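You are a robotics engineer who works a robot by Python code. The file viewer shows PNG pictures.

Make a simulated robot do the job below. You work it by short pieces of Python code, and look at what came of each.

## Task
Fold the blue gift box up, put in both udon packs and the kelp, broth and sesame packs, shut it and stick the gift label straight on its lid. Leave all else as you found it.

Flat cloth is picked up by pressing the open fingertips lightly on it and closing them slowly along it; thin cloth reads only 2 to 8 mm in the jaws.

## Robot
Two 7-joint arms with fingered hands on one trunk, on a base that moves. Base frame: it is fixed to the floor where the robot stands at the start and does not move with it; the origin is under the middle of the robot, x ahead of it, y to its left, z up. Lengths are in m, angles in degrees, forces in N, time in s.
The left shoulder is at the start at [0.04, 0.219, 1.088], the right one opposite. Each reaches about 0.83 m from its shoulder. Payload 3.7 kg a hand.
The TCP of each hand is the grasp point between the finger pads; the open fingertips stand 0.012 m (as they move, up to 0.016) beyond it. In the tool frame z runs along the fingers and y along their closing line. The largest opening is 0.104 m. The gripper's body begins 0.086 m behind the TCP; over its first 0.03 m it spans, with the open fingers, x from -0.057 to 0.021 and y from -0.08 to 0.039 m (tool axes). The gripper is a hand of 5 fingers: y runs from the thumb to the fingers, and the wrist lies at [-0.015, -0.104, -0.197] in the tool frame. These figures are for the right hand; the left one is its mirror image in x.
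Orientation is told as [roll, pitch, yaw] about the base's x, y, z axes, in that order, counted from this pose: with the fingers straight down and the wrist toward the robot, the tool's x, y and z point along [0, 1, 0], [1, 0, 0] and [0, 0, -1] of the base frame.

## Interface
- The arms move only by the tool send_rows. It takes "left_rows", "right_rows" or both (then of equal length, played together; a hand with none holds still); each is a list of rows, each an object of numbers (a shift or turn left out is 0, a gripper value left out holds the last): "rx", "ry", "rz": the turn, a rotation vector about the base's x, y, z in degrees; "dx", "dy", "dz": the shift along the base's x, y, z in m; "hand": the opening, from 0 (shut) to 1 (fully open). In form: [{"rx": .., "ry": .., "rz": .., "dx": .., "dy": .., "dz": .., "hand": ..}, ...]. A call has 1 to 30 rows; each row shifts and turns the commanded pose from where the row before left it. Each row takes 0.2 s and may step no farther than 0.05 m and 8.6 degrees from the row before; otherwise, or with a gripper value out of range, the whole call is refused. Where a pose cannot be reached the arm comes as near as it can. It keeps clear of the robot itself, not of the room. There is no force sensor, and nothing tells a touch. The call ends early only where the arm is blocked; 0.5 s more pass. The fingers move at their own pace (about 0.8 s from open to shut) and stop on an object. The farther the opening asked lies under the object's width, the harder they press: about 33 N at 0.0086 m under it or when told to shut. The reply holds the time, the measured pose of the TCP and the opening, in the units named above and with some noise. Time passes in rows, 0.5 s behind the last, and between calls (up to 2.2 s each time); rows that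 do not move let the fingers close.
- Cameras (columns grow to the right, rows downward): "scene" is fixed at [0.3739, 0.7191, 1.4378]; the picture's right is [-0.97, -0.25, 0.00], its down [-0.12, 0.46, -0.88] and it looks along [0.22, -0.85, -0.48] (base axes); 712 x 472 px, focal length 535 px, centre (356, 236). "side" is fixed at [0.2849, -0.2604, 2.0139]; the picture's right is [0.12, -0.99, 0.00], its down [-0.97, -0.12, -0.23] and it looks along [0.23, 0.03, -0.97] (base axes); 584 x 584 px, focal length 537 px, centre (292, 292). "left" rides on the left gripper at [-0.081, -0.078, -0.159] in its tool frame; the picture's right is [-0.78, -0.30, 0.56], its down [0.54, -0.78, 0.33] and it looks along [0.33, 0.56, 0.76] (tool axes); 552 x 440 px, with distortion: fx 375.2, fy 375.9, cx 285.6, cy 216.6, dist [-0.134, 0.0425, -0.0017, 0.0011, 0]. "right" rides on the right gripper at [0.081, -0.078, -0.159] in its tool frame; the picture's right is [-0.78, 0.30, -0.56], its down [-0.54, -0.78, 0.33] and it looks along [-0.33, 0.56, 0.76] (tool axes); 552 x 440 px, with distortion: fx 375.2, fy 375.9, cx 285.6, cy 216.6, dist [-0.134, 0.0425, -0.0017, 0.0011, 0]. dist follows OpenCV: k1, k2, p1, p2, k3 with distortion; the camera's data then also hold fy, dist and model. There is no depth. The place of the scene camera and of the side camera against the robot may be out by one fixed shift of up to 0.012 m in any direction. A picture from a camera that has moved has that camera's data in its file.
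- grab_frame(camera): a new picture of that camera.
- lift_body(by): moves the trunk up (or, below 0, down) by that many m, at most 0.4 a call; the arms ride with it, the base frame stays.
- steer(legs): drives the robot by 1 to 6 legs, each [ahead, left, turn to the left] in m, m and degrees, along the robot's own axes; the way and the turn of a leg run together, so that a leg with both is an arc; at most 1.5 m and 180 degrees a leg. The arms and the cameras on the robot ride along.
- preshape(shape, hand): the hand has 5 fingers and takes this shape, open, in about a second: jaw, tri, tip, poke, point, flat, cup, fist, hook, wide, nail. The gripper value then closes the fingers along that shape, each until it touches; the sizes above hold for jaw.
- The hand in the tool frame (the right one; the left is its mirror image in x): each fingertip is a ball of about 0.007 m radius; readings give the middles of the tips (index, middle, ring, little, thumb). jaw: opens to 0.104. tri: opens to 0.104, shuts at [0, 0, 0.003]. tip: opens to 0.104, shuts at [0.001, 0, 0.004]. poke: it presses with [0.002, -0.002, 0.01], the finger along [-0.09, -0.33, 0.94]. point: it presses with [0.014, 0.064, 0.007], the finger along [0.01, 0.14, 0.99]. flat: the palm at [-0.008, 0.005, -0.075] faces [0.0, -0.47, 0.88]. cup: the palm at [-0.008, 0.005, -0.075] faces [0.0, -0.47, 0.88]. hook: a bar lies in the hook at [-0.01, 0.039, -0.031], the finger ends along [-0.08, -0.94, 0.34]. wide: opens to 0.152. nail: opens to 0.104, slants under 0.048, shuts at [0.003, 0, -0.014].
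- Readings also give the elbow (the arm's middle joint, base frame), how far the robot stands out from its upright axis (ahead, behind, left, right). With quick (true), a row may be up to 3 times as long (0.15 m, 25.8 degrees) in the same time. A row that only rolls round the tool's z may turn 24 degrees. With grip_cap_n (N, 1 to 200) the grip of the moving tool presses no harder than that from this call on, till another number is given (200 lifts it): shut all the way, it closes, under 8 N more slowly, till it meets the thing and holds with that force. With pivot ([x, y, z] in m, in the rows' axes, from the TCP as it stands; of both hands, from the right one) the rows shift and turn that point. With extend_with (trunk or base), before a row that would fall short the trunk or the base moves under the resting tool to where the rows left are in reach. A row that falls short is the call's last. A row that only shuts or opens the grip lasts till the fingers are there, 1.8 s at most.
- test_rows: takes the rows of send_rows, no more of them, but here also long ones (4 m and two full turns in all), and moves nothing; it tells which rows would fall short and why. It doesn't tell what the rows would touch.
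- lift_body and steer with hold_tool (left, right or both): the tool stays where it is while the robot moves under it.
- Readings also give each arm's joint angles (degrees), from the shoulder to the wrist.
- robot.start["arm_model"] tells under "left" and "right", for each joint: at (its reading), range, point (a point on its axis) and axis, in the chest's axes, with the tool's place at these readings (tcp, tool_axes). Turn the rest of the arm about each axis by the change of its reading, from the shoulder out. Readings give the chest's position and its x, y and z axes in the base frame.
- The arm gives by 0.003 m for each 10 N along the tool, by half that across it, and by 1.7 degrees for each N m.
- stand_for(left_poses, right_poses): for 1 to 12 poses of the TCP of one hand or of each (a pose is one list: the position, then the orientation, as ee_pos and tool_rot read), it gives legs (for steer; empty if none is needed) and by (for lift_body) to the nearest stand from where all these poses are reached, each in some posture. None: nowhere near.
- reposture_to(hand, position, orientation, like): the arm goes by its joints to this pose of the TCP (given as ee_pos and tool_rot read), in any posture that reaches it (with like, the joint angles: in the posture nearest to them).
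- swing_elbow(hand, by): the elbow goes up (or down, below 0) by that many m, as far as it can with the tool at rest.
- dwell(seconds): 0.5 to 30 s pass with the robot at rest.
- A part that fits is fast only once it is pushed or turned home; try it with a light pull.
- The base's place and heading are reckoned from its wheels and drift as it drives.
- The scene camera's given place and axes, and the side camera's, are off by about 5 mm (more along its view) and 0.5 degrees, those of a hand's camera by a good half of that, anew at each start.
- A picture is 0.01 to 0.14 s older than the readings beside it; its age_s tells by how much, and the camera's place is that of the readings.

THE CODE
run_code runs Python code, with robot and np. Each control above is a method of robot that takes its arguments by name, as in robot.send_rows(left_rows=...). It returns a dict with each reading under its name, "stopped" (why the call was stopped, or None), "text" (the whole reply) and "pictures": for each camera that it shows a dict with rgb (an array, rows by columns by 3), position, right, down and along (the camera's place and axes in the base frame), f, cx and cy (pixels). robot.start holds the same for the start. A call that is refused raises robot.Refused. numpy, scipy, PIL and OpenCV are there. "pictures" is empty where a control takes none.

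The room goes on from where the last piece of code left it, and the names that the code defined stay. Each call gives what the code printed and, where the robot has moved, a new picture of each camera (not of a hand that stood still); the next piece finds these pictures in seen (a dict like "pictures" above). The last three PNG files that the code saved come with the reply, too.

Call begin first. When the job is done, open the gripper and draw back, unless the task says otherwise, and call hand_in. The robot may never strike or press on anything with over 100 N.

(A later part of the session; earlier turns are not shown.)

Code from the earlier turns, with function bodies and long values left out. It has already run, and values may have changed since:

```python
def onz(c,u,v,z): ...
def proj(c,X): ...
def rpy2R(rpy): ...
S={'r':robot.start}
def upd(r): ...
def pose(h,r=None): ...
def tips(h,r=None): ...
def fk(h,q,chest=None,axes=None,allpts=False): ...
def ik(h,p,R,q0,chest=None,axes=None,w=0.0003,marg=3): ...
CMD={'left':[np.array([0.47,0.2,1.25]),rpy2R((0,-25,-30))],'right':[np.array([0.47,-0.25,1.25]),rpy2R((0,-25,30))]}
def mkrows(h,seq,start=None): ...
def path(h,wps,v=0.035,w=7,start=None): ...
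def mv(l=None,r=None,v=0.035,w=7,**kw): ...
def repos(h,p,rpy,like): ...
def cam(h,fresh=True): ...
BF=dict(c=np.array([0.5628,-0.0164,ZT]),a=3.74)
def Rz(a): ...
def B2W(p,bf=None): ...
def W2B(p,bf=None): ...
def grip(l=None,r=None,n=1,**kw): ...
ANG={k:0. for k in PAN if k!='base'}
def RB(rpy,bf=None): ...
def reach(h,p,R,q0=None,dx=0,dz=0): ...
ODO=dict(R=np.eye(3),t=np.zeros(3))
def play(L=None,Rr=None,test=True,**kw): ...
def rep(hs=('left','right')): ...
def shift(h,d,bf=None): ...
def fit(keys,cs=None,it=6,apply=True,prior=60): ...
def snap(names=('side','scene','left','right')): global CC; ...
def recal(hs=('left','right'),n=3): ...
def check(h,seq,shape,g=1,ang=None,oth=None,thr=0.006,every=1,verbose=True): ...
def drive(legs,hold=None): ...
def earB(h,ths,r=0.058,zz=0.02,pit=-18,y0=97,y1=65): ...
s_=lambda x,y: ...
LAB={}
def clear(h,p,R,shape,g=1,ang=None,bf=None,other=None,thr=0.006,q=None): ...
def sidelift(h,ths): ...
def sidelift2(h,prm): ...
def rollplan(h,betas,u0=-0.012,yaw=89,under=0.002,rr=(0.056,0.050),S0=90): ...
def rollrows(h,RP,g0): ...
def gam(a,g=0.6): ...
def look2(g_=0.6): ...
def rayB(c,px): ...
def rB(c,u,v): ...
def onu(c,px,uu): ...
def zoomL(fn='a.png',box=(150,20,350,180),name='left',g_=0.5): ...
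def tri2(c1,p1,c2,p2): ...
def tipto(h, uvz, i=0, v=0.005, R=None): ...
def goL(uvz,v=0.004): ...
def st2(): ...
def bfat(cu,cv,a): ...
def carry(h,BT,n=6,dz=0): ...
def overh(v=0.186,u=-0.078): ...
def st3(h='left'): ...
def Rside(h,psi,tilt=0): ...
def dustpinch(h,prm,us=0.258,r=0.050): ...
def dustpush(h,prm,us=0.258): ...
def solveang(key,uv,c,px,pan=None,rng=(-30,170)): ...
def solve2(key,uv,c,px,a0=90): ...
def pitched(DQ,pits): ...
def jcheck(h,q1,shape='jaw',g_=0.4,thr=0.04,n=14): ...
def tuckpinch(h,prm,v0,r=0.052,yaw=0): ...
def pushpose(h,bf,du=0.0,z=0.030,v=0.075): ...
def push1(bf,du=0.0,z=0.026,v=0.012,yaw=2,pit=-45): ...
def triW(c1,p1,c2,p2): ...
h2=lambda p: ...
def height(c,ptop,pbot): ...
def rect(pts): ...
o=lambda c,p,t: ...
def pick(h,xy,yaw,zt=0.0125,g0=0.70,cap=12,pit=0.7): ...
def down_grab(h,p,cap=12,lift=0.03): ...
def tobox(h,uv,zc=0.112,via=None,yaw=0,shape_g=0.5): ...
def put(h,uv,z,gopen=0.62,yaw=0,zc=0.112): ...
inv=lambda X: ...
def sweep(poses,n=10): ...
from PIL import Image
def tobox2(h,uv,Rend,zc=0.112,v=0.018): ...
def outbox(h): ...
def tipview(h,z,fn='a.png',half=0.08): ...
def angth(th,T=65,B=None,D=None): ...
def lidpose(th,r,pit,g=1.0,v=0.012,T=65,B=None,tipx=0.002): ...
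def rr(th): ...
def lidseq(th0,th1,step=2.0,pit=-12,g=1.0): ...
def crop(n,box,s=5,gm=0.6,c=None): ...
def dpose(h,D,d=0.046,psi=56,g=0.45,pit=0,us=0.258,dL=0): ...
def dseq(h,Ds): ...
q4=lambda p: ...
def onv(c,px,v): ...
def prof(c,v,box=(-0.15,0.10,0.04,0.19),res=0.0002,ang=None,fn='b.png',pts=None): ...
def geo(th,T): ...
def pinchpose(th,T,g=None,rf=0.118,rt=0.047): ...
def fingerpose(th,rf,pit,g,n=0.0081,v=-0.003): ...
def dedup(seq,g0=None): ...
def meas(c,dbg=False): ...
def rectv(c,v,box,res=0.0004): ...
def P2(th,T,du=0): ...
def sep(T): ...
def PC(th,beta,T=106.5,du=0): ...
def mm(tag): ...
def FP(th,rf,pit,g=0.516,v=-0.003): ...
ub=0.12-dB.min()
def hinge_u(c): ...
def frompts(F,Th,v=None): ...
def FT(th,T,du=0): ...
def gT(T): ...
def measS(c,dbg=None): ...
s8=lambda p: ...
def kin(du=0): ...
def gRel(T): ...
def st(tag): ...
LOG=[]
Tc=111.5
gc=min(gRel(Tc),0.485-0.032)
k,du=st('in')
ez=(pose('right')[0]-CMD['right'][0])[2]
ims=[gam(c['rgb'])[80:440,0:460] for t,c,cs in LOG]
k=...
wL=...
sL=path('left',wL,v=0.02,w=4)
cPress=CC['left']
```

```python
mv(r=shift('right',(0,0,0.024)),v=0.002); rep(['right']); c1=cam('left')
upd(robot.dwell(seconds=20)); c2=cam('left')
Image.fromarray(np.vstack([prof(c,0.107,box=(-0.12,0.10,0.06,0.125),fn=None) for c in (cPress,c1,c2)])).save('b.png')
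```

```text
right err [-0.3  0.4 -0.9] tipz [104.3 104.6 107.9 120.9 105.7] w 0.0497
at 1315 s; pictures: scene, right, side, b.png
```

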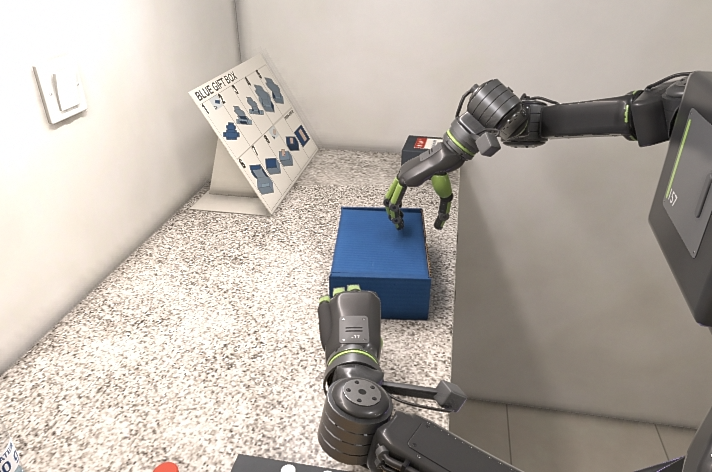

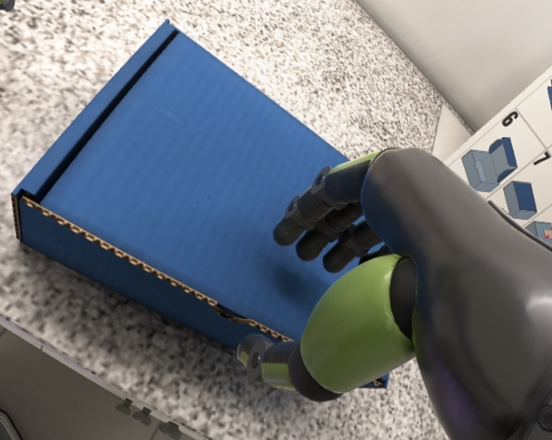

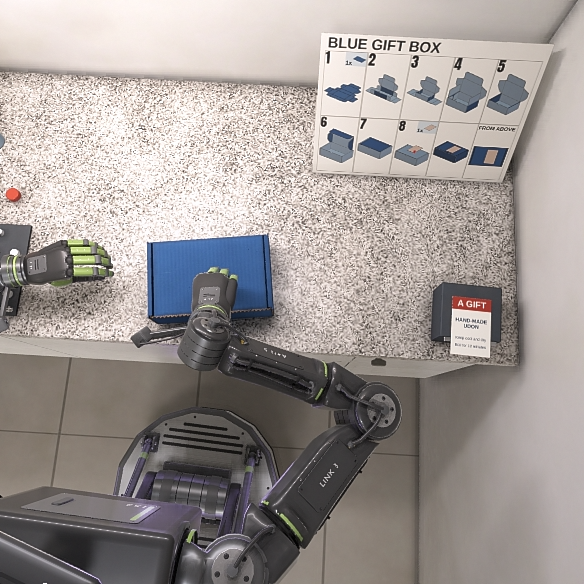

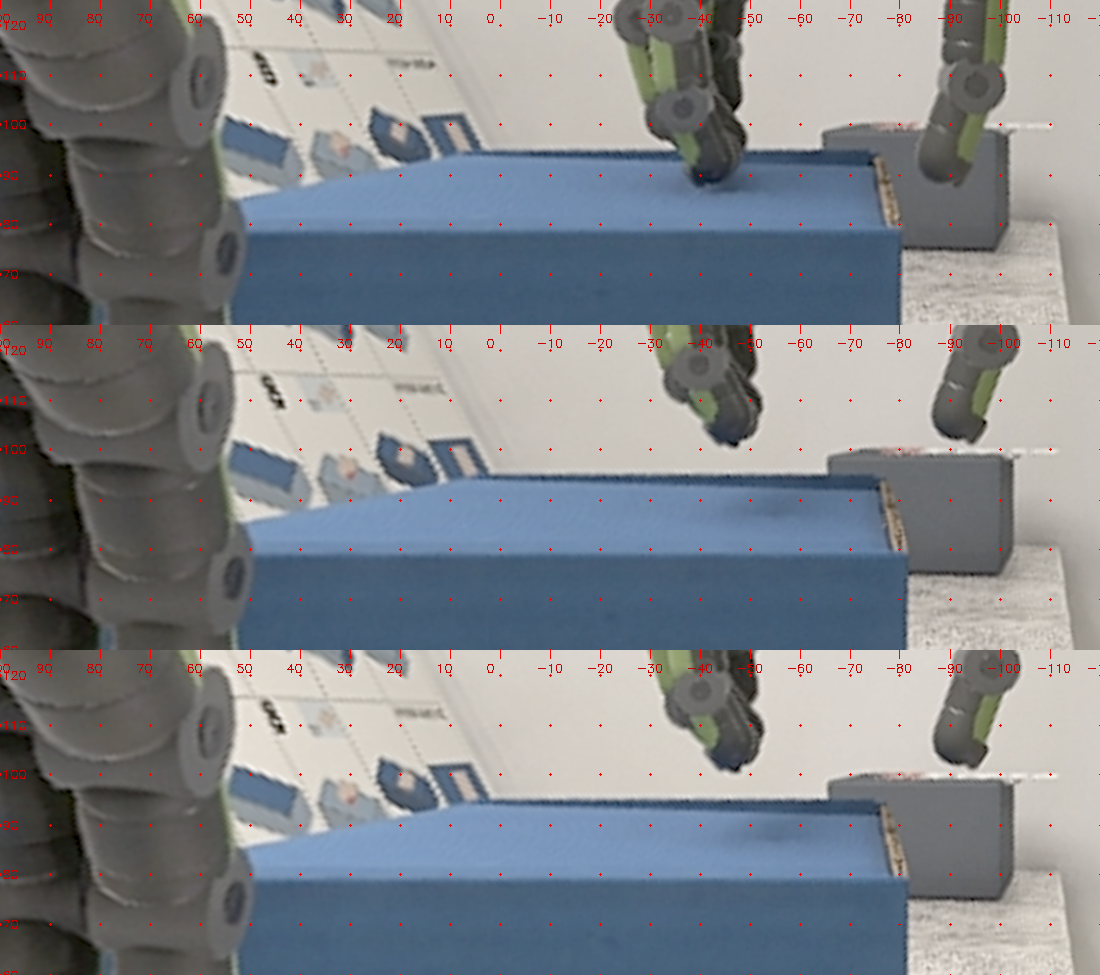

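```python
print(LAB)
wps=[(B2W((-0.075,-0.02,0.15)),None),(np.array([0.47,-0.36,1.07]),rpy2R((0,-15,0))),(np.array([0.44,-0.50,1.06]),rpy2R((-5,-30,-30)))]
s=path('right',wps,v=0.03,w=5); check('right',s,'jaw',0.5,thr=0.03); print(robot.test_rows(right_rows=mkrows('right',s))['text'][:100])
for e in s[::3]+s[-1:]:
    q,er,J=reach('right',e[0],e[1],S['r']['right_joint angles']); print(q.round(0),J[3].round(3))
```

```text
{'dBL': array([ 0.5802, -0.531 ,  0.9817]), 'dBR': array([ 0.5818, -0.6456,  0.9828]), 'dFL': array([ 0.4719, -0.5301,  0.9887]), 'lBL': array([ 0.555 , -0.5502,  0.9841]), 'lBR': array([ 0.5558, -0.6259,  0.9858]), 'lFL': array([ 0.4399, -0.5528,  0.9845]), 'lFR': array([ 0.4416, -0.6271,  0.9864])}
right n 19 ik err 0.0 q end [ 56. 105. -68. 131.  18. -59.  88.] {}
every row is in reach
right fingertips at the last pose, as now bent (base frame): [[0.468, -0.51, 1
[ 69.  38. -60. 124.  50. -97.  61.] [ 0.313 -0.386  1.124]
[ 68.  51. -54. 129.  54. -94.  58.] [ 0.268 -0.441  1.139]
[ 53.  66. -38. 132.  55. -84.  50.] [ 0.185 -0.492  1.136]
[ 17.  59.   7. 129.  52. -85.  29.] [ 0.13  -0.48   1.059]
[  5.  54.  23. 130.  44. -84.  24.] [ 0.098 -0.467  1.028]
[ 61. 103. -66. 131.  32. -53.  73.] [ 0.023 -0.52   1.241]
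[ 58. 105. -70. 131.  18. -59.  88.] [ 0.016 -0.519  1.247]
[ 58. 105. -70. 131.  18. -59.  88.] [ 0.016 -0.519  1.247]
at 1315 s; pictures: scene, side
```

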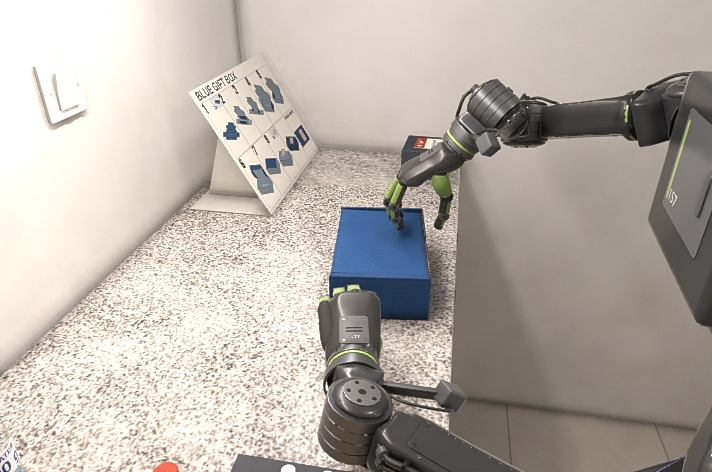

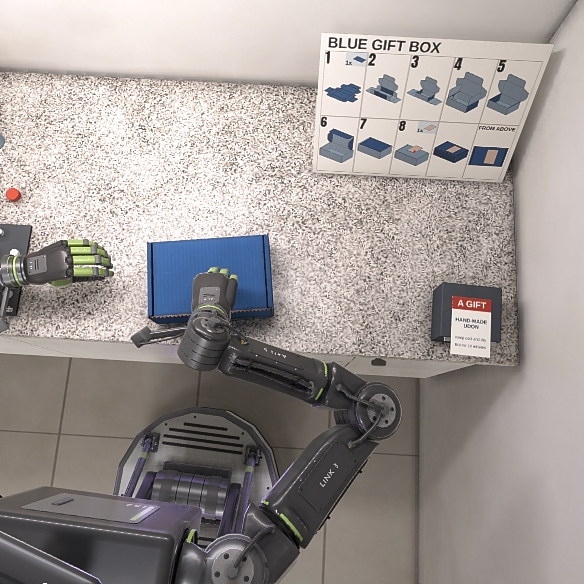

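```python
mv(r=[(B2W((-0.06,-0.03,0.16)),None)],l=[(B2W((0.02,0.20,0.13)),RB((0,-25,-70)))],v=0.03,w=5)
sweep([(-0.11,-0.02,0)])
drive([[-0.13,-0.03,0]])
wps=[(np.array([0.40,-0.36,1.07]),rpy2R((0,-15,-10))),(np.array([0.40,-0.53,1.04]),rpy2R((0,-35,-40)))]
s=path('right',wps,v=0.03,w=5); check('right',s,'jaw',0.5,thr=0.03); print(robot.test_rows(right_rows=mkrows('right',s))['text'][:100])
q=S['r']['right_joint angles']
for e in s[::3]+s[-1:]:
    q,er,J=reach('right',e[0],e[1],q); print(q.round(0),J[3].round(3))
def simcam(h,p,R):
    sg=1 if h=='right' else -1; c=dict(CC[h]); c['position']=p+R@[0.081*sg,-0.078,-0.159]
    c['right']=R@[-0.78,0.30*sg,-0.56*sg];c['down']=R@[-0.54*sg,-0.78,0.33];c['along']=R@[-0.33*sg,0.56,0.76]; return c
print(proj(simcam('right',*s[-1][:2]),np.array([LAB[k] for k in ('lBL','lBR','lFL','lFR')])).round(0))
```

```text
{('left', 'L'): (0.072, [-0.08, -0.01, 0.09]), ('left', 'Dl'): (0.072, [-0.08, -0.01, 0.09]), ('left', 'Sl'): (0.065, [-0.08, -0.01, 0.09]), ('right', 'L'): (0.065, [0.02, 0.01, 0.4]), ('right', 'T'): (0.065, [-0.02, -0.0, 0.27]), ('right', 'F'): (0.066, [-0.02, -0.0, 0.27]), ('left', 'F'): (0.068, [-0.08, -0.01, 0.09]), ('left', 'T'): (0.075, [-0.08, -0.01, 0.09])}
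base [-0.1126, -0.0178, 0.6] None
n 358 res mm 0.96 x [-0.0028 -0.0035  0.0164]
shift at box mm [-0.8 -0.4  0. ]
right n 16 ik err 0.0 q end [ 45.  83. -55. 116.   8. -70.  91.] {}
every row is in reach
right fingertips at the last pose, as now bent (base frame): [[0.425, -0.545, 
[ 71.  44. -55. 123.  53. -96.  57.] [ 0.166 -0.441  1.14 ]
[ 66.  57. -52. 125.  50. -88.  56.] [ 0.108 -0.494  1.146]
[ 61.  70. -50. 123.  47. -77.  56.] [ 0.049 -0.528  1.161]
[ 56.  78. -51. 122.  37. -70.  65.] [ 0.008 -0.543  1.175]
[ 50.  83. -54. 121.  22. -68.  78.] [-0.013 -0.548  1.182]
[ 46.  84. -56. 116.   8. -70.  91.] [-0.019 -0.549  1.181]
[ 46.  84. -56. 116.   8. -70.  91.] [-0.019 -0.549  1.181]
[[146. 180.]
 [212. 194.]
 [214. 293.]
 [278. 286.]]
at 1320 s; pictures: scene, right, left, side
```

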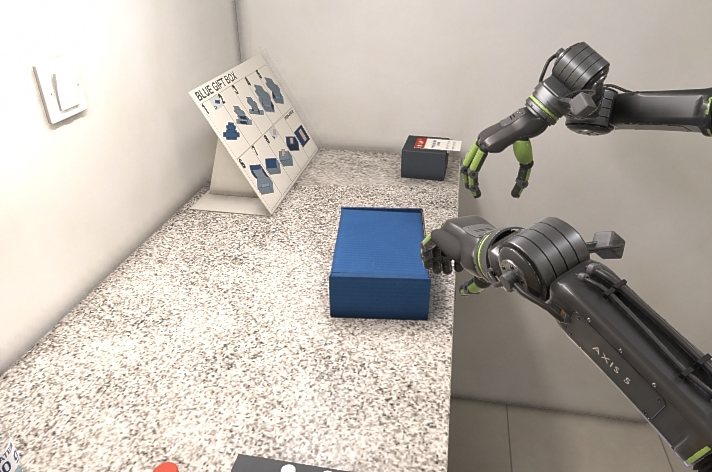

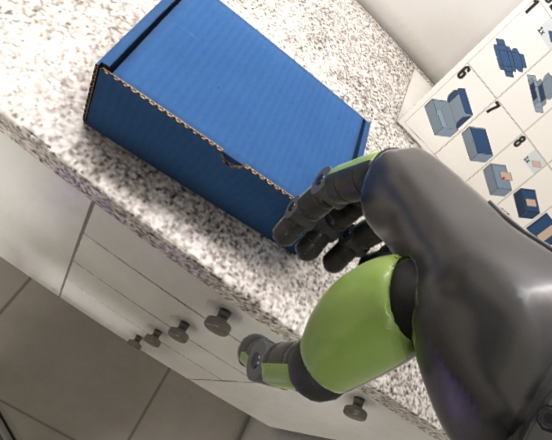

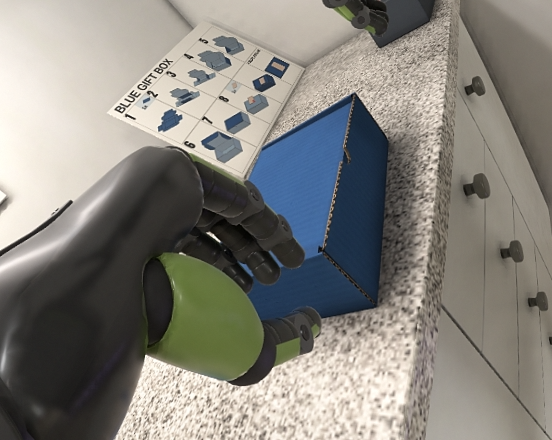

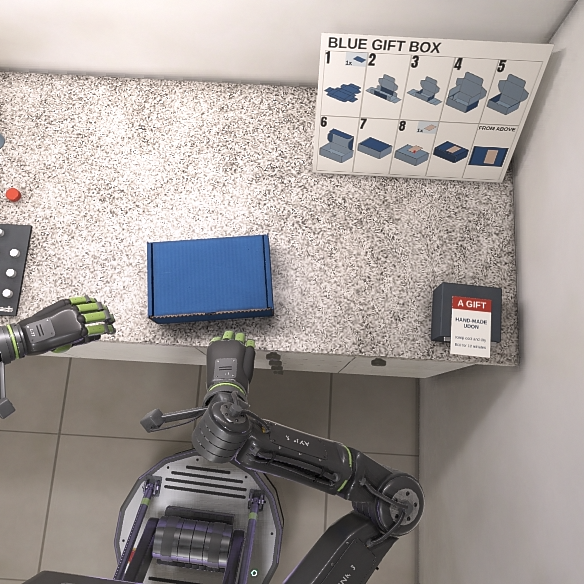

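```python
snap(); fit(['x','y','a','B'])
play(Rr=s); upd(robot.dwell(seconds=0.5)); cA=cam('right')
Image.fromarray(crop('right',(90,130,340,360),5,0.8,c=cA)).save('a.png')
```

```text
fit {'x': -2.6, 'y': 0.3, 'a': 1.1, 'B': 91.0} med px 0.64 | box in counter frame [-27.4 -50.3   0. ] 7.63
at 1325 s; pictures: scene, right, side, a.png
```

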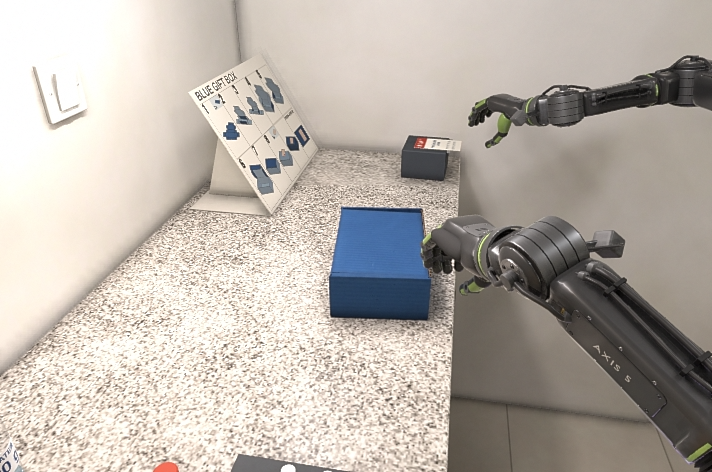

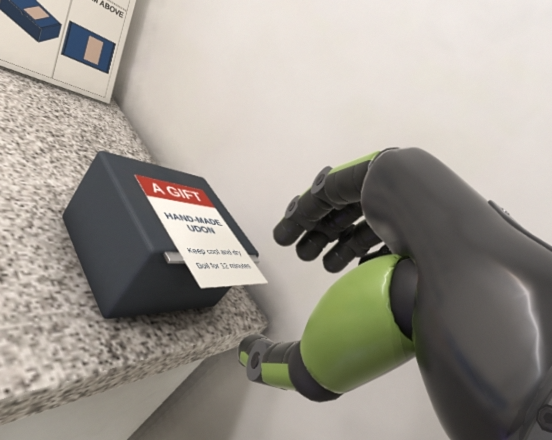

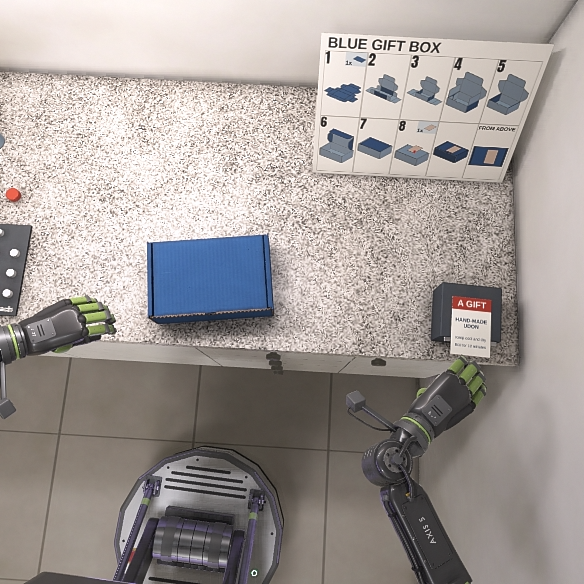

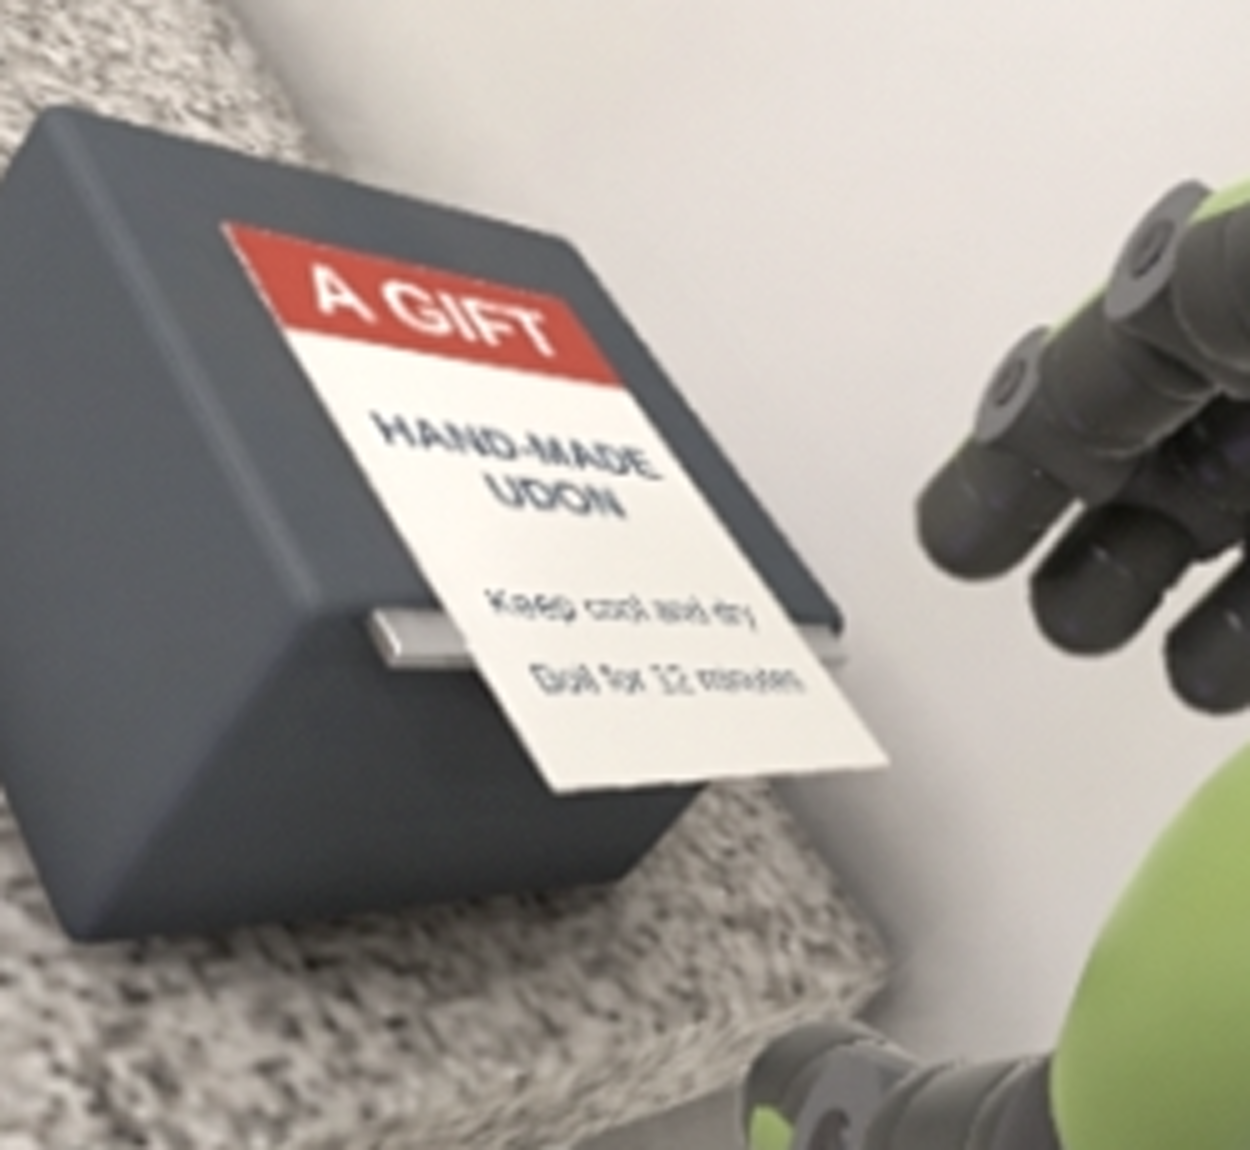

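```python
p5=lambda p:(90+p[0]/5-0.5,130+p[1]/5-0.5)
obsA={'BL':p5((222,222)),'BR':p5((568,298)),'FL':p5((555,793)),'FR':p5((889,765)),'mF':p5((392,655)),'mB':p5((372,615))}
for z in (0.982,0.985,0.988):
    P={k:np.array(onz(cA,*v,z)) for k,v in obsA.items()}
    print(z,{k:v[:2].round(4).tolist() for k,v in P.items()},[round(float(np.linalg.norm(P[a]-P[b])),4) for a,b in [('BL','BR'),('FL','FR'),('BL','FL'),('BR','FR')]])
cS=cam('side'); Image.fromarray(crop('side',(425,275,510,365),10,1.0,c=cS)).save('a.png')
print({k:(ODO['R']@v+ODO['t']).round(4) for k,v in LAB.items()}, BF)
for dz in (0,-0.12,-0.2):
  for yaw in (0,-12):
    q=np.array([20,40,-40,100,-20,-60,80.]); out=[]
    for p,R in [(np.array([0.455,-0.585,0.985]),rpy2R((0,-90,yaw))),(np.array([0.34,-0.585,1.0]),rpy2R((0,-90,yaw))),(B2W((-0.046,0,0.115)),RB((0,-70,yaw)))]:
        q,e,J=reach('right',p,R,q,dz=dz); out.append((q.round(0).tolist(),round(float(e),4),J[3].round(2).tolist()))
    print(dz,yaw); [print('    ',o_) for o_ in out]
```

```text
0.982 {'BL': [0.5631, -0.5436], 'BR': [0.5665, -0.6231], 'FL': [0.4462, -0.5464], 'FR': [0.4492, -0.6231], 'mF': [0.4697, -0.5316], 'mB': [0.4768, -0.5319]} [0.0796, 0.0768, 0.117, 0.1173]
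0.985 {'BL': [0.5583, -0.5399], 'BR': [0.5616, -0.6178], 'FL': [0.4438, -0.5427], 'FR': [0.4467, -0.6178], 'mF': [0.4668, -0.5282], 'mB': [0.4738, -0.5285]} [0.0779, 0.0752, 0.1145, 0.1149]
0.988 {'BL': [0.5534, -0.5363], 'BR': [0.5567, -0.6125], 'FL': [0.4414, -0.539], 'FR': [0.4443, -0.6125], 'mF': [0.464, -0.5249], 'mB': [0.4708, -0.5251]} [0.0763, 0.0736, 0.112, 0.1124]
{'dBL': array([ 0.5861, -0.5248,  0.9817]), 'dBR': array([ 0.5895, -0.6394,  0.9828]), 'dFL': array([ 0.4778, -0.5257,  0.9887]), 'lBL': array([ 0.5611, -0.5445,  0.9841]), 'lBR': array([ 0.5632, -0.6201,  0.9858]), 'lFL': array([ 0.4461, -0.5489,  0.9845]), 'lFR': array([ 0.449 , -0.6232,  0.9864])} {'c': array([ 0.537 , -0.063 ,  0.9095]), 'a': np.float64(12.313815202166522), 'p': 0, 'r': 0}
0 0
     ([31.0, 66.0, -67.0, 67.0, -90.0, -71.0, 169.0], 0.0505, [0.02, -0.52, 1.09])
     ([4.0, 79.0, -54.0, 83.0, -90.0, -86.0, 169.0], 0.0404, [-0.05, -0.55, 1.13])
     ([45.0, 32.0, -72.0, 100.0, -61.0, -54.0, 105.0], 0.0, [0.13, -0.39, 1.02])
0 -12
     ([30.0, 61.0, -63.0, 61.0, -90.0, -73.0, 169.0], 0.0165, [0.03, -0.51, 1.07])
     ([-2.0, 75.0, -43.0, 81.0, -90.0, -84.0, 169.0], 0.0055, [-0.05, -0.54, 1.11])
     ([39.0, 23.0, -65.0, 99.0, -62.0, -63.0, 93.0], 0.0, [0.13, -0.34, 0.98])
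-0.12 0
     ([26.0, 76.0, -49.0, 80.0, -90.0, -60.0, 169.0], 0.0349, [-0.01, -0.54, 1.01])
     ([107.0, 100.0, -141.0, 99.0, -90.0, -70.0, 169.0], 0.0328, [-0.1, -0.55, 1.06])
     ([100.0, 31.0, -121.0, 112.0, -28.0, -78.0, 123.0], 0.0, [0.21, -0.39, 1.13])
-0.12 -12
     ([25.0, 73.0, -46.0, 77.0, -91.0, -61.0, 168.0], 0.0, [-0.01, -0.54, 1.0])
     ([16.0, 96.0, -62.0, 98.0, -77.0, -84.0, 168.0], 0.0, [-0.06, -0.56, 1.11])
     ([42.0, 19.0, -51.0, 110.0, -46.0, -60.0, 67.0], 0.0, [0.15, -0.32, 0.87])
-0.2 0
     ([13.0, 79.0, -24.0, 86.0, -90.0, -48.0, 169.0], 0.0284, [-0.03, -0.55, 0.95])
     ([107.0, 108.0, -123.0, 106.0, -90.0, -52.0, 169.0], 0.0301, [-0.14, -0.55, 0.98])
     ([107.0, 35.0, -113.0, 115.0, -18.0, -72.0, 116.0], 0.0, [0.2, -0.4, 1.08])
-0.2 -12
     ([12.0, 76.0, -21.0, 85.0, -89.0, -48.0, 163.0], 0.0, [-0.03, -0.54, 0.93])
     ([-34.0, 56.0, 39.0, 106.0, -107.0, -30.0, 168.0], 0.0, [-0.14, -0.51, 0.86])
     ([26.0, -20.0, -2.0, 112.0, -161.0, 27.0, 145.0], 0.054, [0.08, -0.13, 0.75])
at 1325 s; pictures: a.png
```

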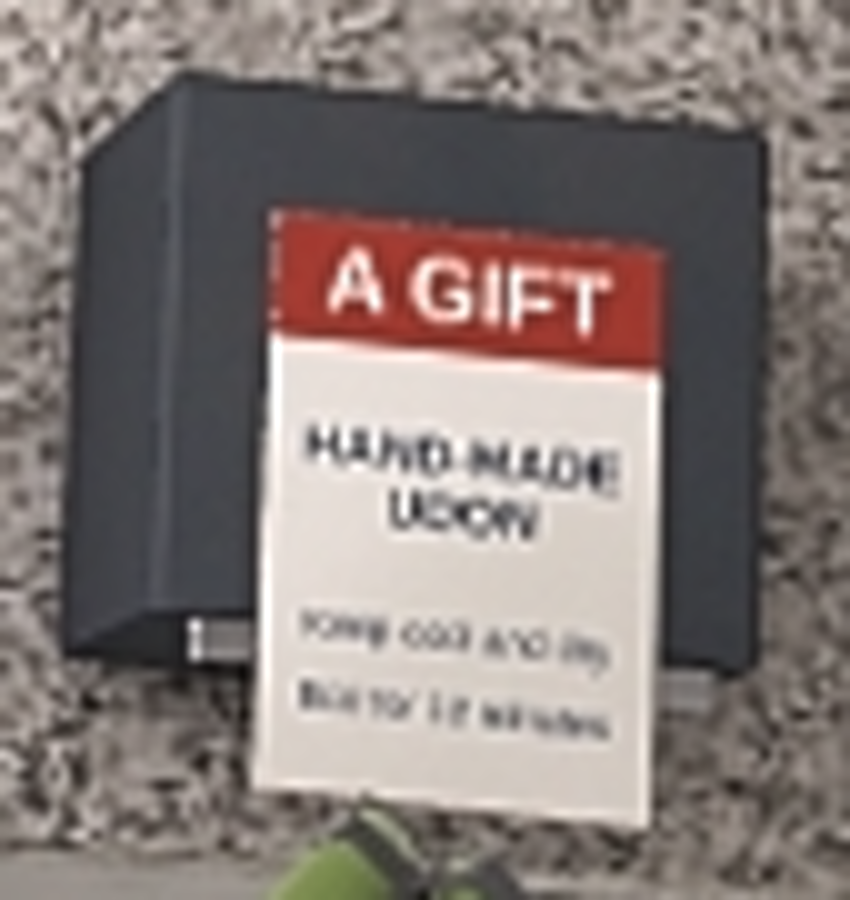

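```python
p10=lambda p:(425+p[0]/10-0.5,275+p[1]/10-0.5)
obsS={'BL':p10((272,207)),'BR':p10((665,248)),'FL':p10((253,785)),'FR':p10((650,828)),'mF':p10((190,660))}
for k in obsS: print(k,triW(cA,obsA[k],cS,obsS[k]))
for dz in (0,-0.08,-0.15):
  for yaw in (0,-10):
    q=np.array([20,40,-20,90,90,60,-10.]); out=[]
    for p,R in [(np.array([0.453,-0.585,0.985]),rpy2R((0,-90,yaw))),(np.array([0.36,-0.585,1.0]),rpy2R((0,-90,yaw))),(np.array([0.40,-0.33,1.06]),rpy2R((0,-82,yaw+6))),(B2W((-0.05,0,0.14)),RB((0,-75,yaw))),(B2W((-0.046,0,0.115)),RB((0,-70,yaw)))]:
        q,e,J=reach('right',p,R,q,dz=dz); out.append((q.round(0).tolist(),round(float(e),4),J[3].round(2).tolist()))
    print(dz,yaw); [print('    ',o_) for o_ in out]
print(S['r']['right_joint angles'],S['r']['chest position'])
```

```text
BL (array([ 0.5622, -0.5437,  0.9824]), 0.0013)
BR (array([ 0.5642, -0.6211,  0.9833]), 0.0007)
FL (array([ 0.4479, -0.5495,  0.9796]), 0.0005)
FR (array([ 0.45  , -0.6256,  0.9806]), 0.0006)
mF (array([ 0.471 , -0.5349,  0.9798]), 0.0023)
0 0
     ([26.0, 53.0, -41.0, 40.0, 54.0, 71.0, 21.0], 0.0, [0.04, -0.48, 1.03])
     ([1.0, 70.0, -38.0, 67.0, 72.0, 79.0, 10.0], 0.0, [-0.05, -0.53, 1.09])
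     ([8.0, 68.0, -40.0, 114.0, 91.0, 56.0, -39.0], 0.0, [-0.03, -0.53, 1.08])
     ([34.0, 27.0, -56.0, 101.0, 109.0, 44.0, -78.0], 0.0, [0.1, -0.37, 0.97])
     ([34.0, 27.0, -57.0, 100.0, 115.0, 43.0, -81.0], 0.0, [0.1, -0.37, 0.97])
0 -10
     ([20.0, 54.0, -36.0, 52.0, 64.0, 66.0, 4.0], 0.0, [0.02, -0.49, 1.03])
     ([-4.0, 69.0, -32.0, 75.0, 80.0, 76.0, -5.0], 0.0, [-0.06, -0.53, 1.08])
     ([6.0, 61.0, -37.0, 117.0, 98.0, 60.0, -55.0], 0.0, [-0.03, -0.51, 1.05])
     ([31.0, 20.0, -54.0, 100.0, 108.0, 52.0, -88.0], 0.0, [0.1, -0.33, 0.95])
     ([30.0, 20.0, -54.0, 99.0, 113.0, 51.0, -91.0], 0.0, [0.1, -0.33, 0.95])
-0.08 0
     ([19.0, 64.0, -33.0, 61.0, 61.0, 60.0, 15.0], 0.0, [-0.0, -0.52, 0.99])
     ([0.0, 85.0, -42.0, 81.0, 86.0, 79.0, 5.0], 0.0, [-0.05, -0.55, 1.09])
     ([16.0, 78.0, -41.0, 123.0, 106.0, 55.0, -45.0], 0.0, [-0.03, -0.55, 1.06])
     ([47.0, 32.0, -62.0, 110.0, 128.0, 51.0, -89.0], 0.0, [0.14, -0.39, 0.95])
     ([47.0, 32.0, -63.0, 109.0, 134.0, 51.0, -91.0], 0.0, [0.14, -0.39, 0.95])
-0.08 -10
     ([12.0, 62.0, -25.0, 70.0, 70.0, 56.0, -4.0], 0.0, [-0.01, -0.51, 0.98])
     ([-11.0, 85.0, -30.0, 89.0, 95.0, 79.0, -9.0], 0.0, [-0.06, -0.55, 1.09])
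     ([12.0, 69.0, -34.0, 127.0, 113.0, 58.0, -65.0], 0.0, [-0.02, -0.53, 1.01])
     ([41.0, 22.0, -55.0, 108.0, 125.0, 57.0, -101.0], 0.0, [0.14, -0.34, 0.91])
     ([40.0, 22.0, -55.0, 108.0, 129.0, 58.0, -103.0], 0.0, [0.13, -0.34, 0.91])
-0.15 0
     ([11.0, 67.0, -15.0, 72.0, 58.0, 48.0, 14.0], 0.0, [-0.02, -0.53, 0.94])
     ([-28.0, 61.0, 27.0, 90.0, 50.0, 42.0, 18.0], 0.0, [-0.12, -0.52, 0.92])
     ([5.0, 29.0, 15.0, 129.0, 23.0, -17.0, 13.0], 0.0, [-0.02, -0.4, 0.79])
     ([25.0, -9.0, -13.0, 114.0, -5.0, -29.0, 1.0], 0.0, [0.08, -0.18, 0.79])
     ([25.0, -9.0, -13.0, 114.0, -5.0, -33.0, 1.0], 0.0, [0.08, -0.18, 0.78])
-0.15 -10
     ([8.0, 68.0, -15.0, 80.0, 76.0, 47.0, -9.0], 0.0, [-0.03, -0.53, 0.94])
     ([-30.0, 60.0, 27.0, 97.0, 69.0, 40.0, -6.0], 0.0, [-0.13, -0.52, 0.92])
     ([8.0, 63.0, -13.0, 132.0, 131.0, 47.0, -83.0], 0.0, [-0.02, -0.52, 0.92])
     ([43.0, 17.0, -45.0, 113.0, 136.0, 56.0, -118.0], 0.0, [0.15, -0.32, 0.84])
     ([42.0, 17.0, -46.0, 112.0, 140.0, 58.0, -120.0], 0.0, [0.15, -0.32, 0.84])
[40.8, 82.8, -50.4, 116.0, 7.9, -71.1, 90.1] [-0.1086, -0.0218, 1.2089]
at 1325 s; pictures: none, as the robot has not moved
```

```python
mv(r=[(np.array([0.32,-0.42,1.08]),rpy2R((0,-45,-20)))],v=0.03,w=5)
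pT=np.array([0.33,-0.42,1.06]); RT_=rpy2R((0,-88,0))
q1,e=ik('right',pT,RT_,np.array([5,68,-38,105,88,60,-25.])); print(q1.round(0),e,S['r']['right_joint angles'])
jcheck('right',q1,g_=0.5,thr=0.08)
q0=np.array(S['r']['right_joint angles'])
for t in np.linspace(0,1,7):
    f=fk('right',q0*(1-t)+q1*t,allpts=True); print(round(t,2),f[0].round(3),f[2][3].round(2))
```

```text
[ -6.  83. -42. 113.  89.  82. -28.] 3.496115470173832e-07 [41.3, 100.5, -63.0, 143.8, -12.1, -66.4, 107.1]
{}
0.0 [ 0.32  -0.421  1.082] [-0.09 -0.55  1.25]
0.17 [ 0.303 -0.36   0.982] [-0.07 -0.56  1.24]
0.33 [ 0.272 -0.291  0.941] [-0.06 -0.56  1.22]
0.5 [ 0.262 -0.239  0.955] [-0.05 -0.56  1.21]
0.67 [ 0.285 -0.234  1.001] [-0.05 -0.56  1.19]
0.83 [ 0.322 -0.297  1.045] [-0.05 -0.55  1.17]
1.0 [ 0.33 -0.42  1.06] [-0.06 -0.55  1.16]
at 1327 s; pictures: scene, right, side
```

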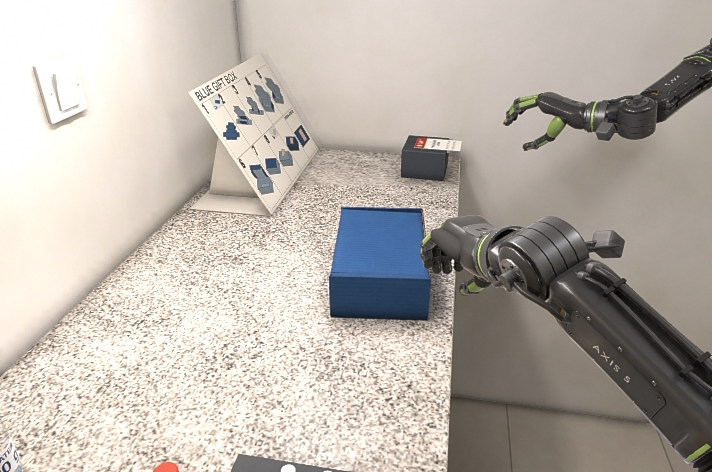

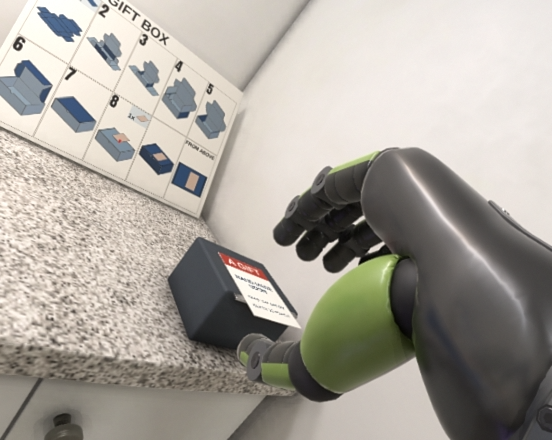

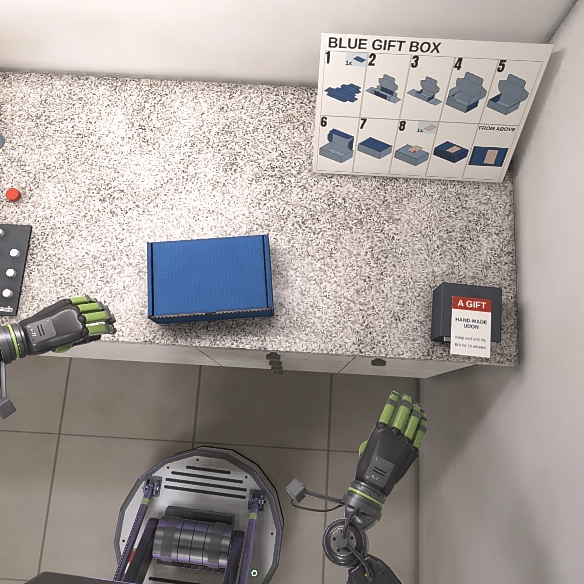

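```python
try:
    r=repos('right',pT,RT_,q1); print(r['stopped'],r['right_joint angles'])
    upd(robot.preshape(shape='tri',hand='right')); recal(); grip(r=0.3,n=4); rep(['right'])
except robot.Refused as e: print('refused',e)
```

```text
ik [ -6.  83. -42. 113.  89.  82. -28.] 3.332968538500066e-12
refused it found no way there; nothing moved
at 1327 s; pictures: scene, side
```

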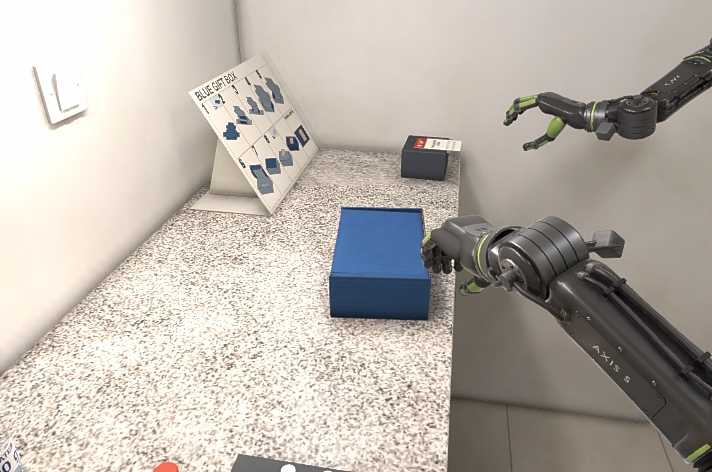

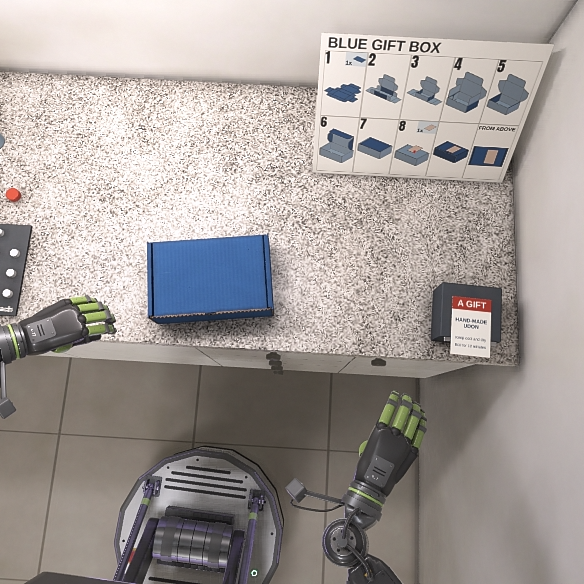

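```python
q0=np.array(S['r']['right_joint angles'])
for t in (0.35,0.65,1.0):
    qq=q0*(1-t)+q1*t; f=fk('right',qq)
    try:
        r=repos('right',f[0],f[1],qq); print(t,r['stopped'],r['right_joint angles'])
    except robot.Refused as e: print('refused',t,e); break
else:
    upd(robot.preshape(shape='tri',hand='right')); recal(); grip(r=0.3,n=4); rep(['right'])
```

```text
ik [ 25.  94. -56. 133.  23. -14.  60.] 1.0085395458484274e-17
0.35 None [27.1, 94.3, -57.2, 133.3, 25.9, -15.4, 57.5]
ik [ 11.  89. -49. 124.  54.  30.  19.] 1.157211719351894e-17
0.65 None [22.8, 89.7, -61.5, 124.2, 54.1, 29.7, 19.2]
ik [ -6.  83. -42. 113.  89.  82. -28.] 4.617419844476449e-17
refused 1.0 it found no way there; nothing moved
at 1330 s; pictures: scene, right, side
```

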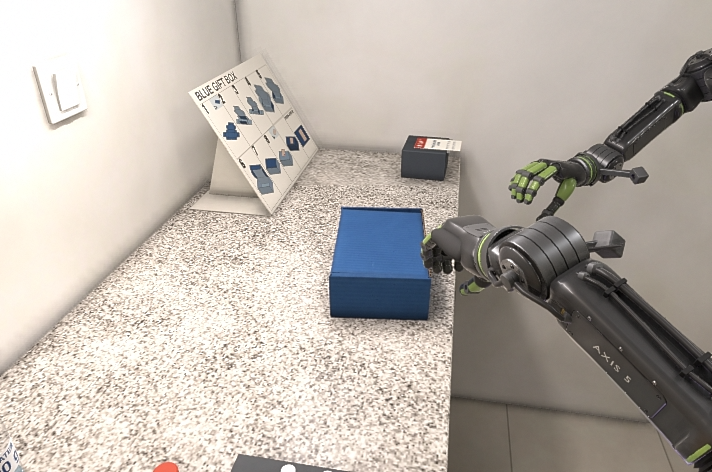

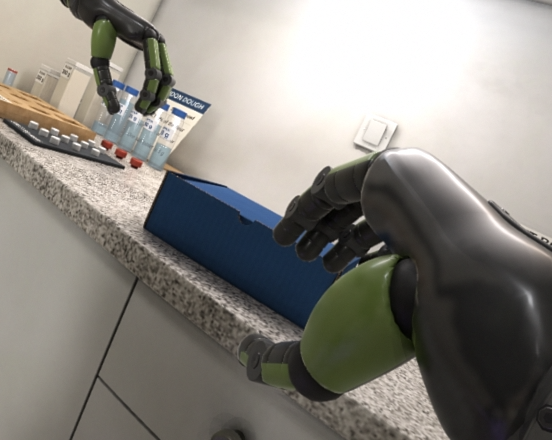

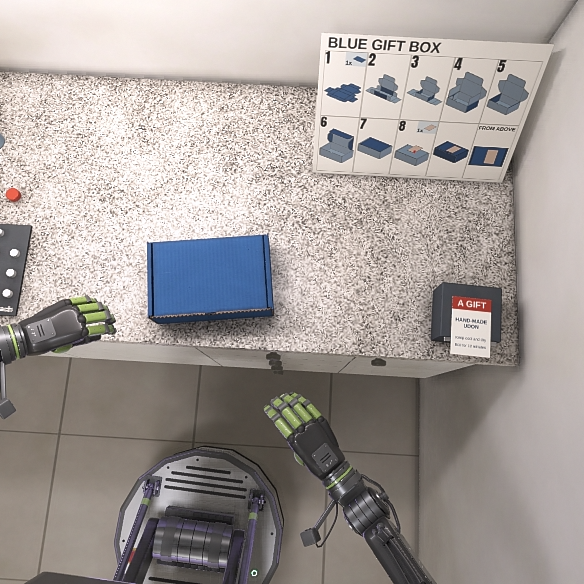

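```python
recal()
for yaw in (2,-8):
    wps=[(np.array([0.37,-0.42,0.99]),rpy2R((0,-88,yaw+8))),(np.array([0.39,-0.585,0.983]),rpy2R((0,-90,yaw))),(np.array([0.453,-0.587,0.983]),rpy2R((0,-90,yaw))),(np.array([0.40,-0.587,1.02]),rpy2R((0,-90,yaw))),(np.array([0.42,-0.33,1.06]),rpy2R((0,-82,yaw+6))),(B2W((-0.05,0,0.14)),RB((0,-75,yaw))),(B2W((-0.046,0,0.115)),RB((0,-70,yaw)))]
    print(yaw,robot.test_rows(right_rows=mkrows('right',wps))['text'][:600])
```

```text
2 every row is in reach
right fingertips at the last pose, as now bent (base frame): [[0.503, -0.065, 1.053], [0.508, -0.081, 1.053], [0.508, -0.098, 1.054], [0.501, -0.115, 1.061], [0.483, -0.076, 0.992]]
-8 every row is in reach
right fingertips at the last pose, as now bent (base frame): [[0.504, -0.067, 1.053], [0.506, -0.084, 1.053], [0.504, -0.101, 1.054], [0.494, -0.117, 1.061], [0.483, -0.075, 0.992]]
at 1332 s; pictures: scene, side
```

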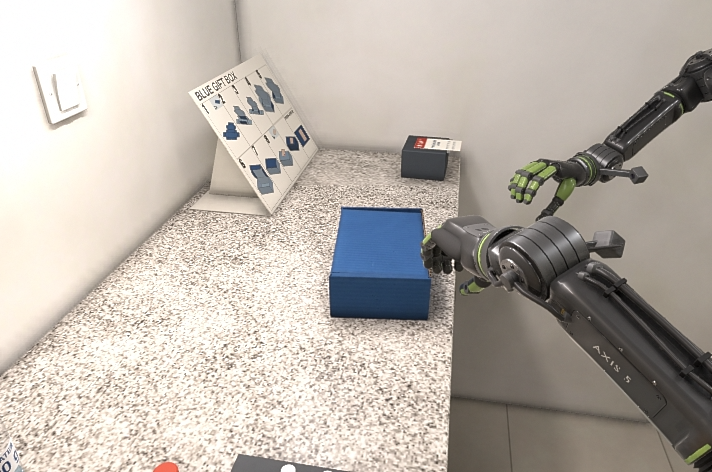

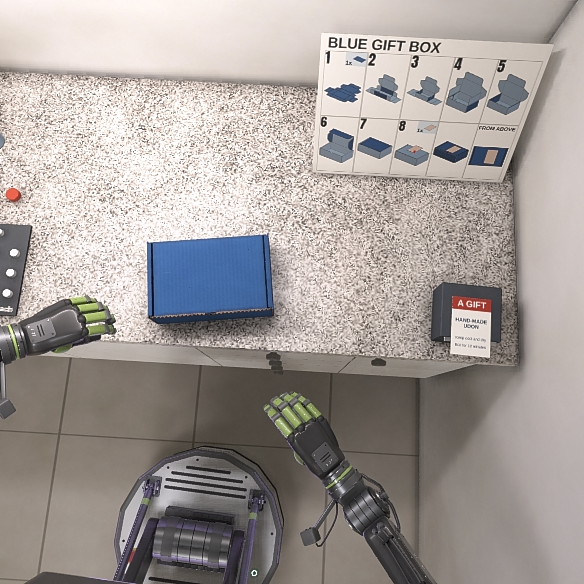

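```python
upd(robot.preshape(shape='tri',hand='right')); recal(('right',))
RG=rpy2R((0,-90,-2))
wps=[(np.array([0.37,-0.42,0.99]),rpy2R((0,-88,6)),0.32),(np.array([0.395,-0.583,0.983]),RG)]
s=path('right',wps,v=0.025,w=4); check('right',s,'jaw',0.32,thr=0.04); play(Rr=s); upd(robot.dwell(seconds=0.5)); rep(['right']); print(S['r']['right_joint angles'],S['r']['right_elbow'])
cB=cam('right'); Image.fromarray(crop('right',(130,190,380,400),5,0.8,c=cB)).save('a.png'); print(cB['position'])
```

```text
right n 22 ik err 0.0 q end [ 19.  66. -58.  59.  77.  80.   9.] {}
   right err [-1.7 -1.  -1.3] tipz [95.4 97.  64.9 64.  47.2] w 0.0326
[20.5, 66.8, -60.5, 59.7, 79.3, 81.1, 7.9] [-0.0087, -0.5223, 1.079]
[ 0.2389 -0.5     0.9055]
at 1339 s; pictures: scene, right, side, a.png
```

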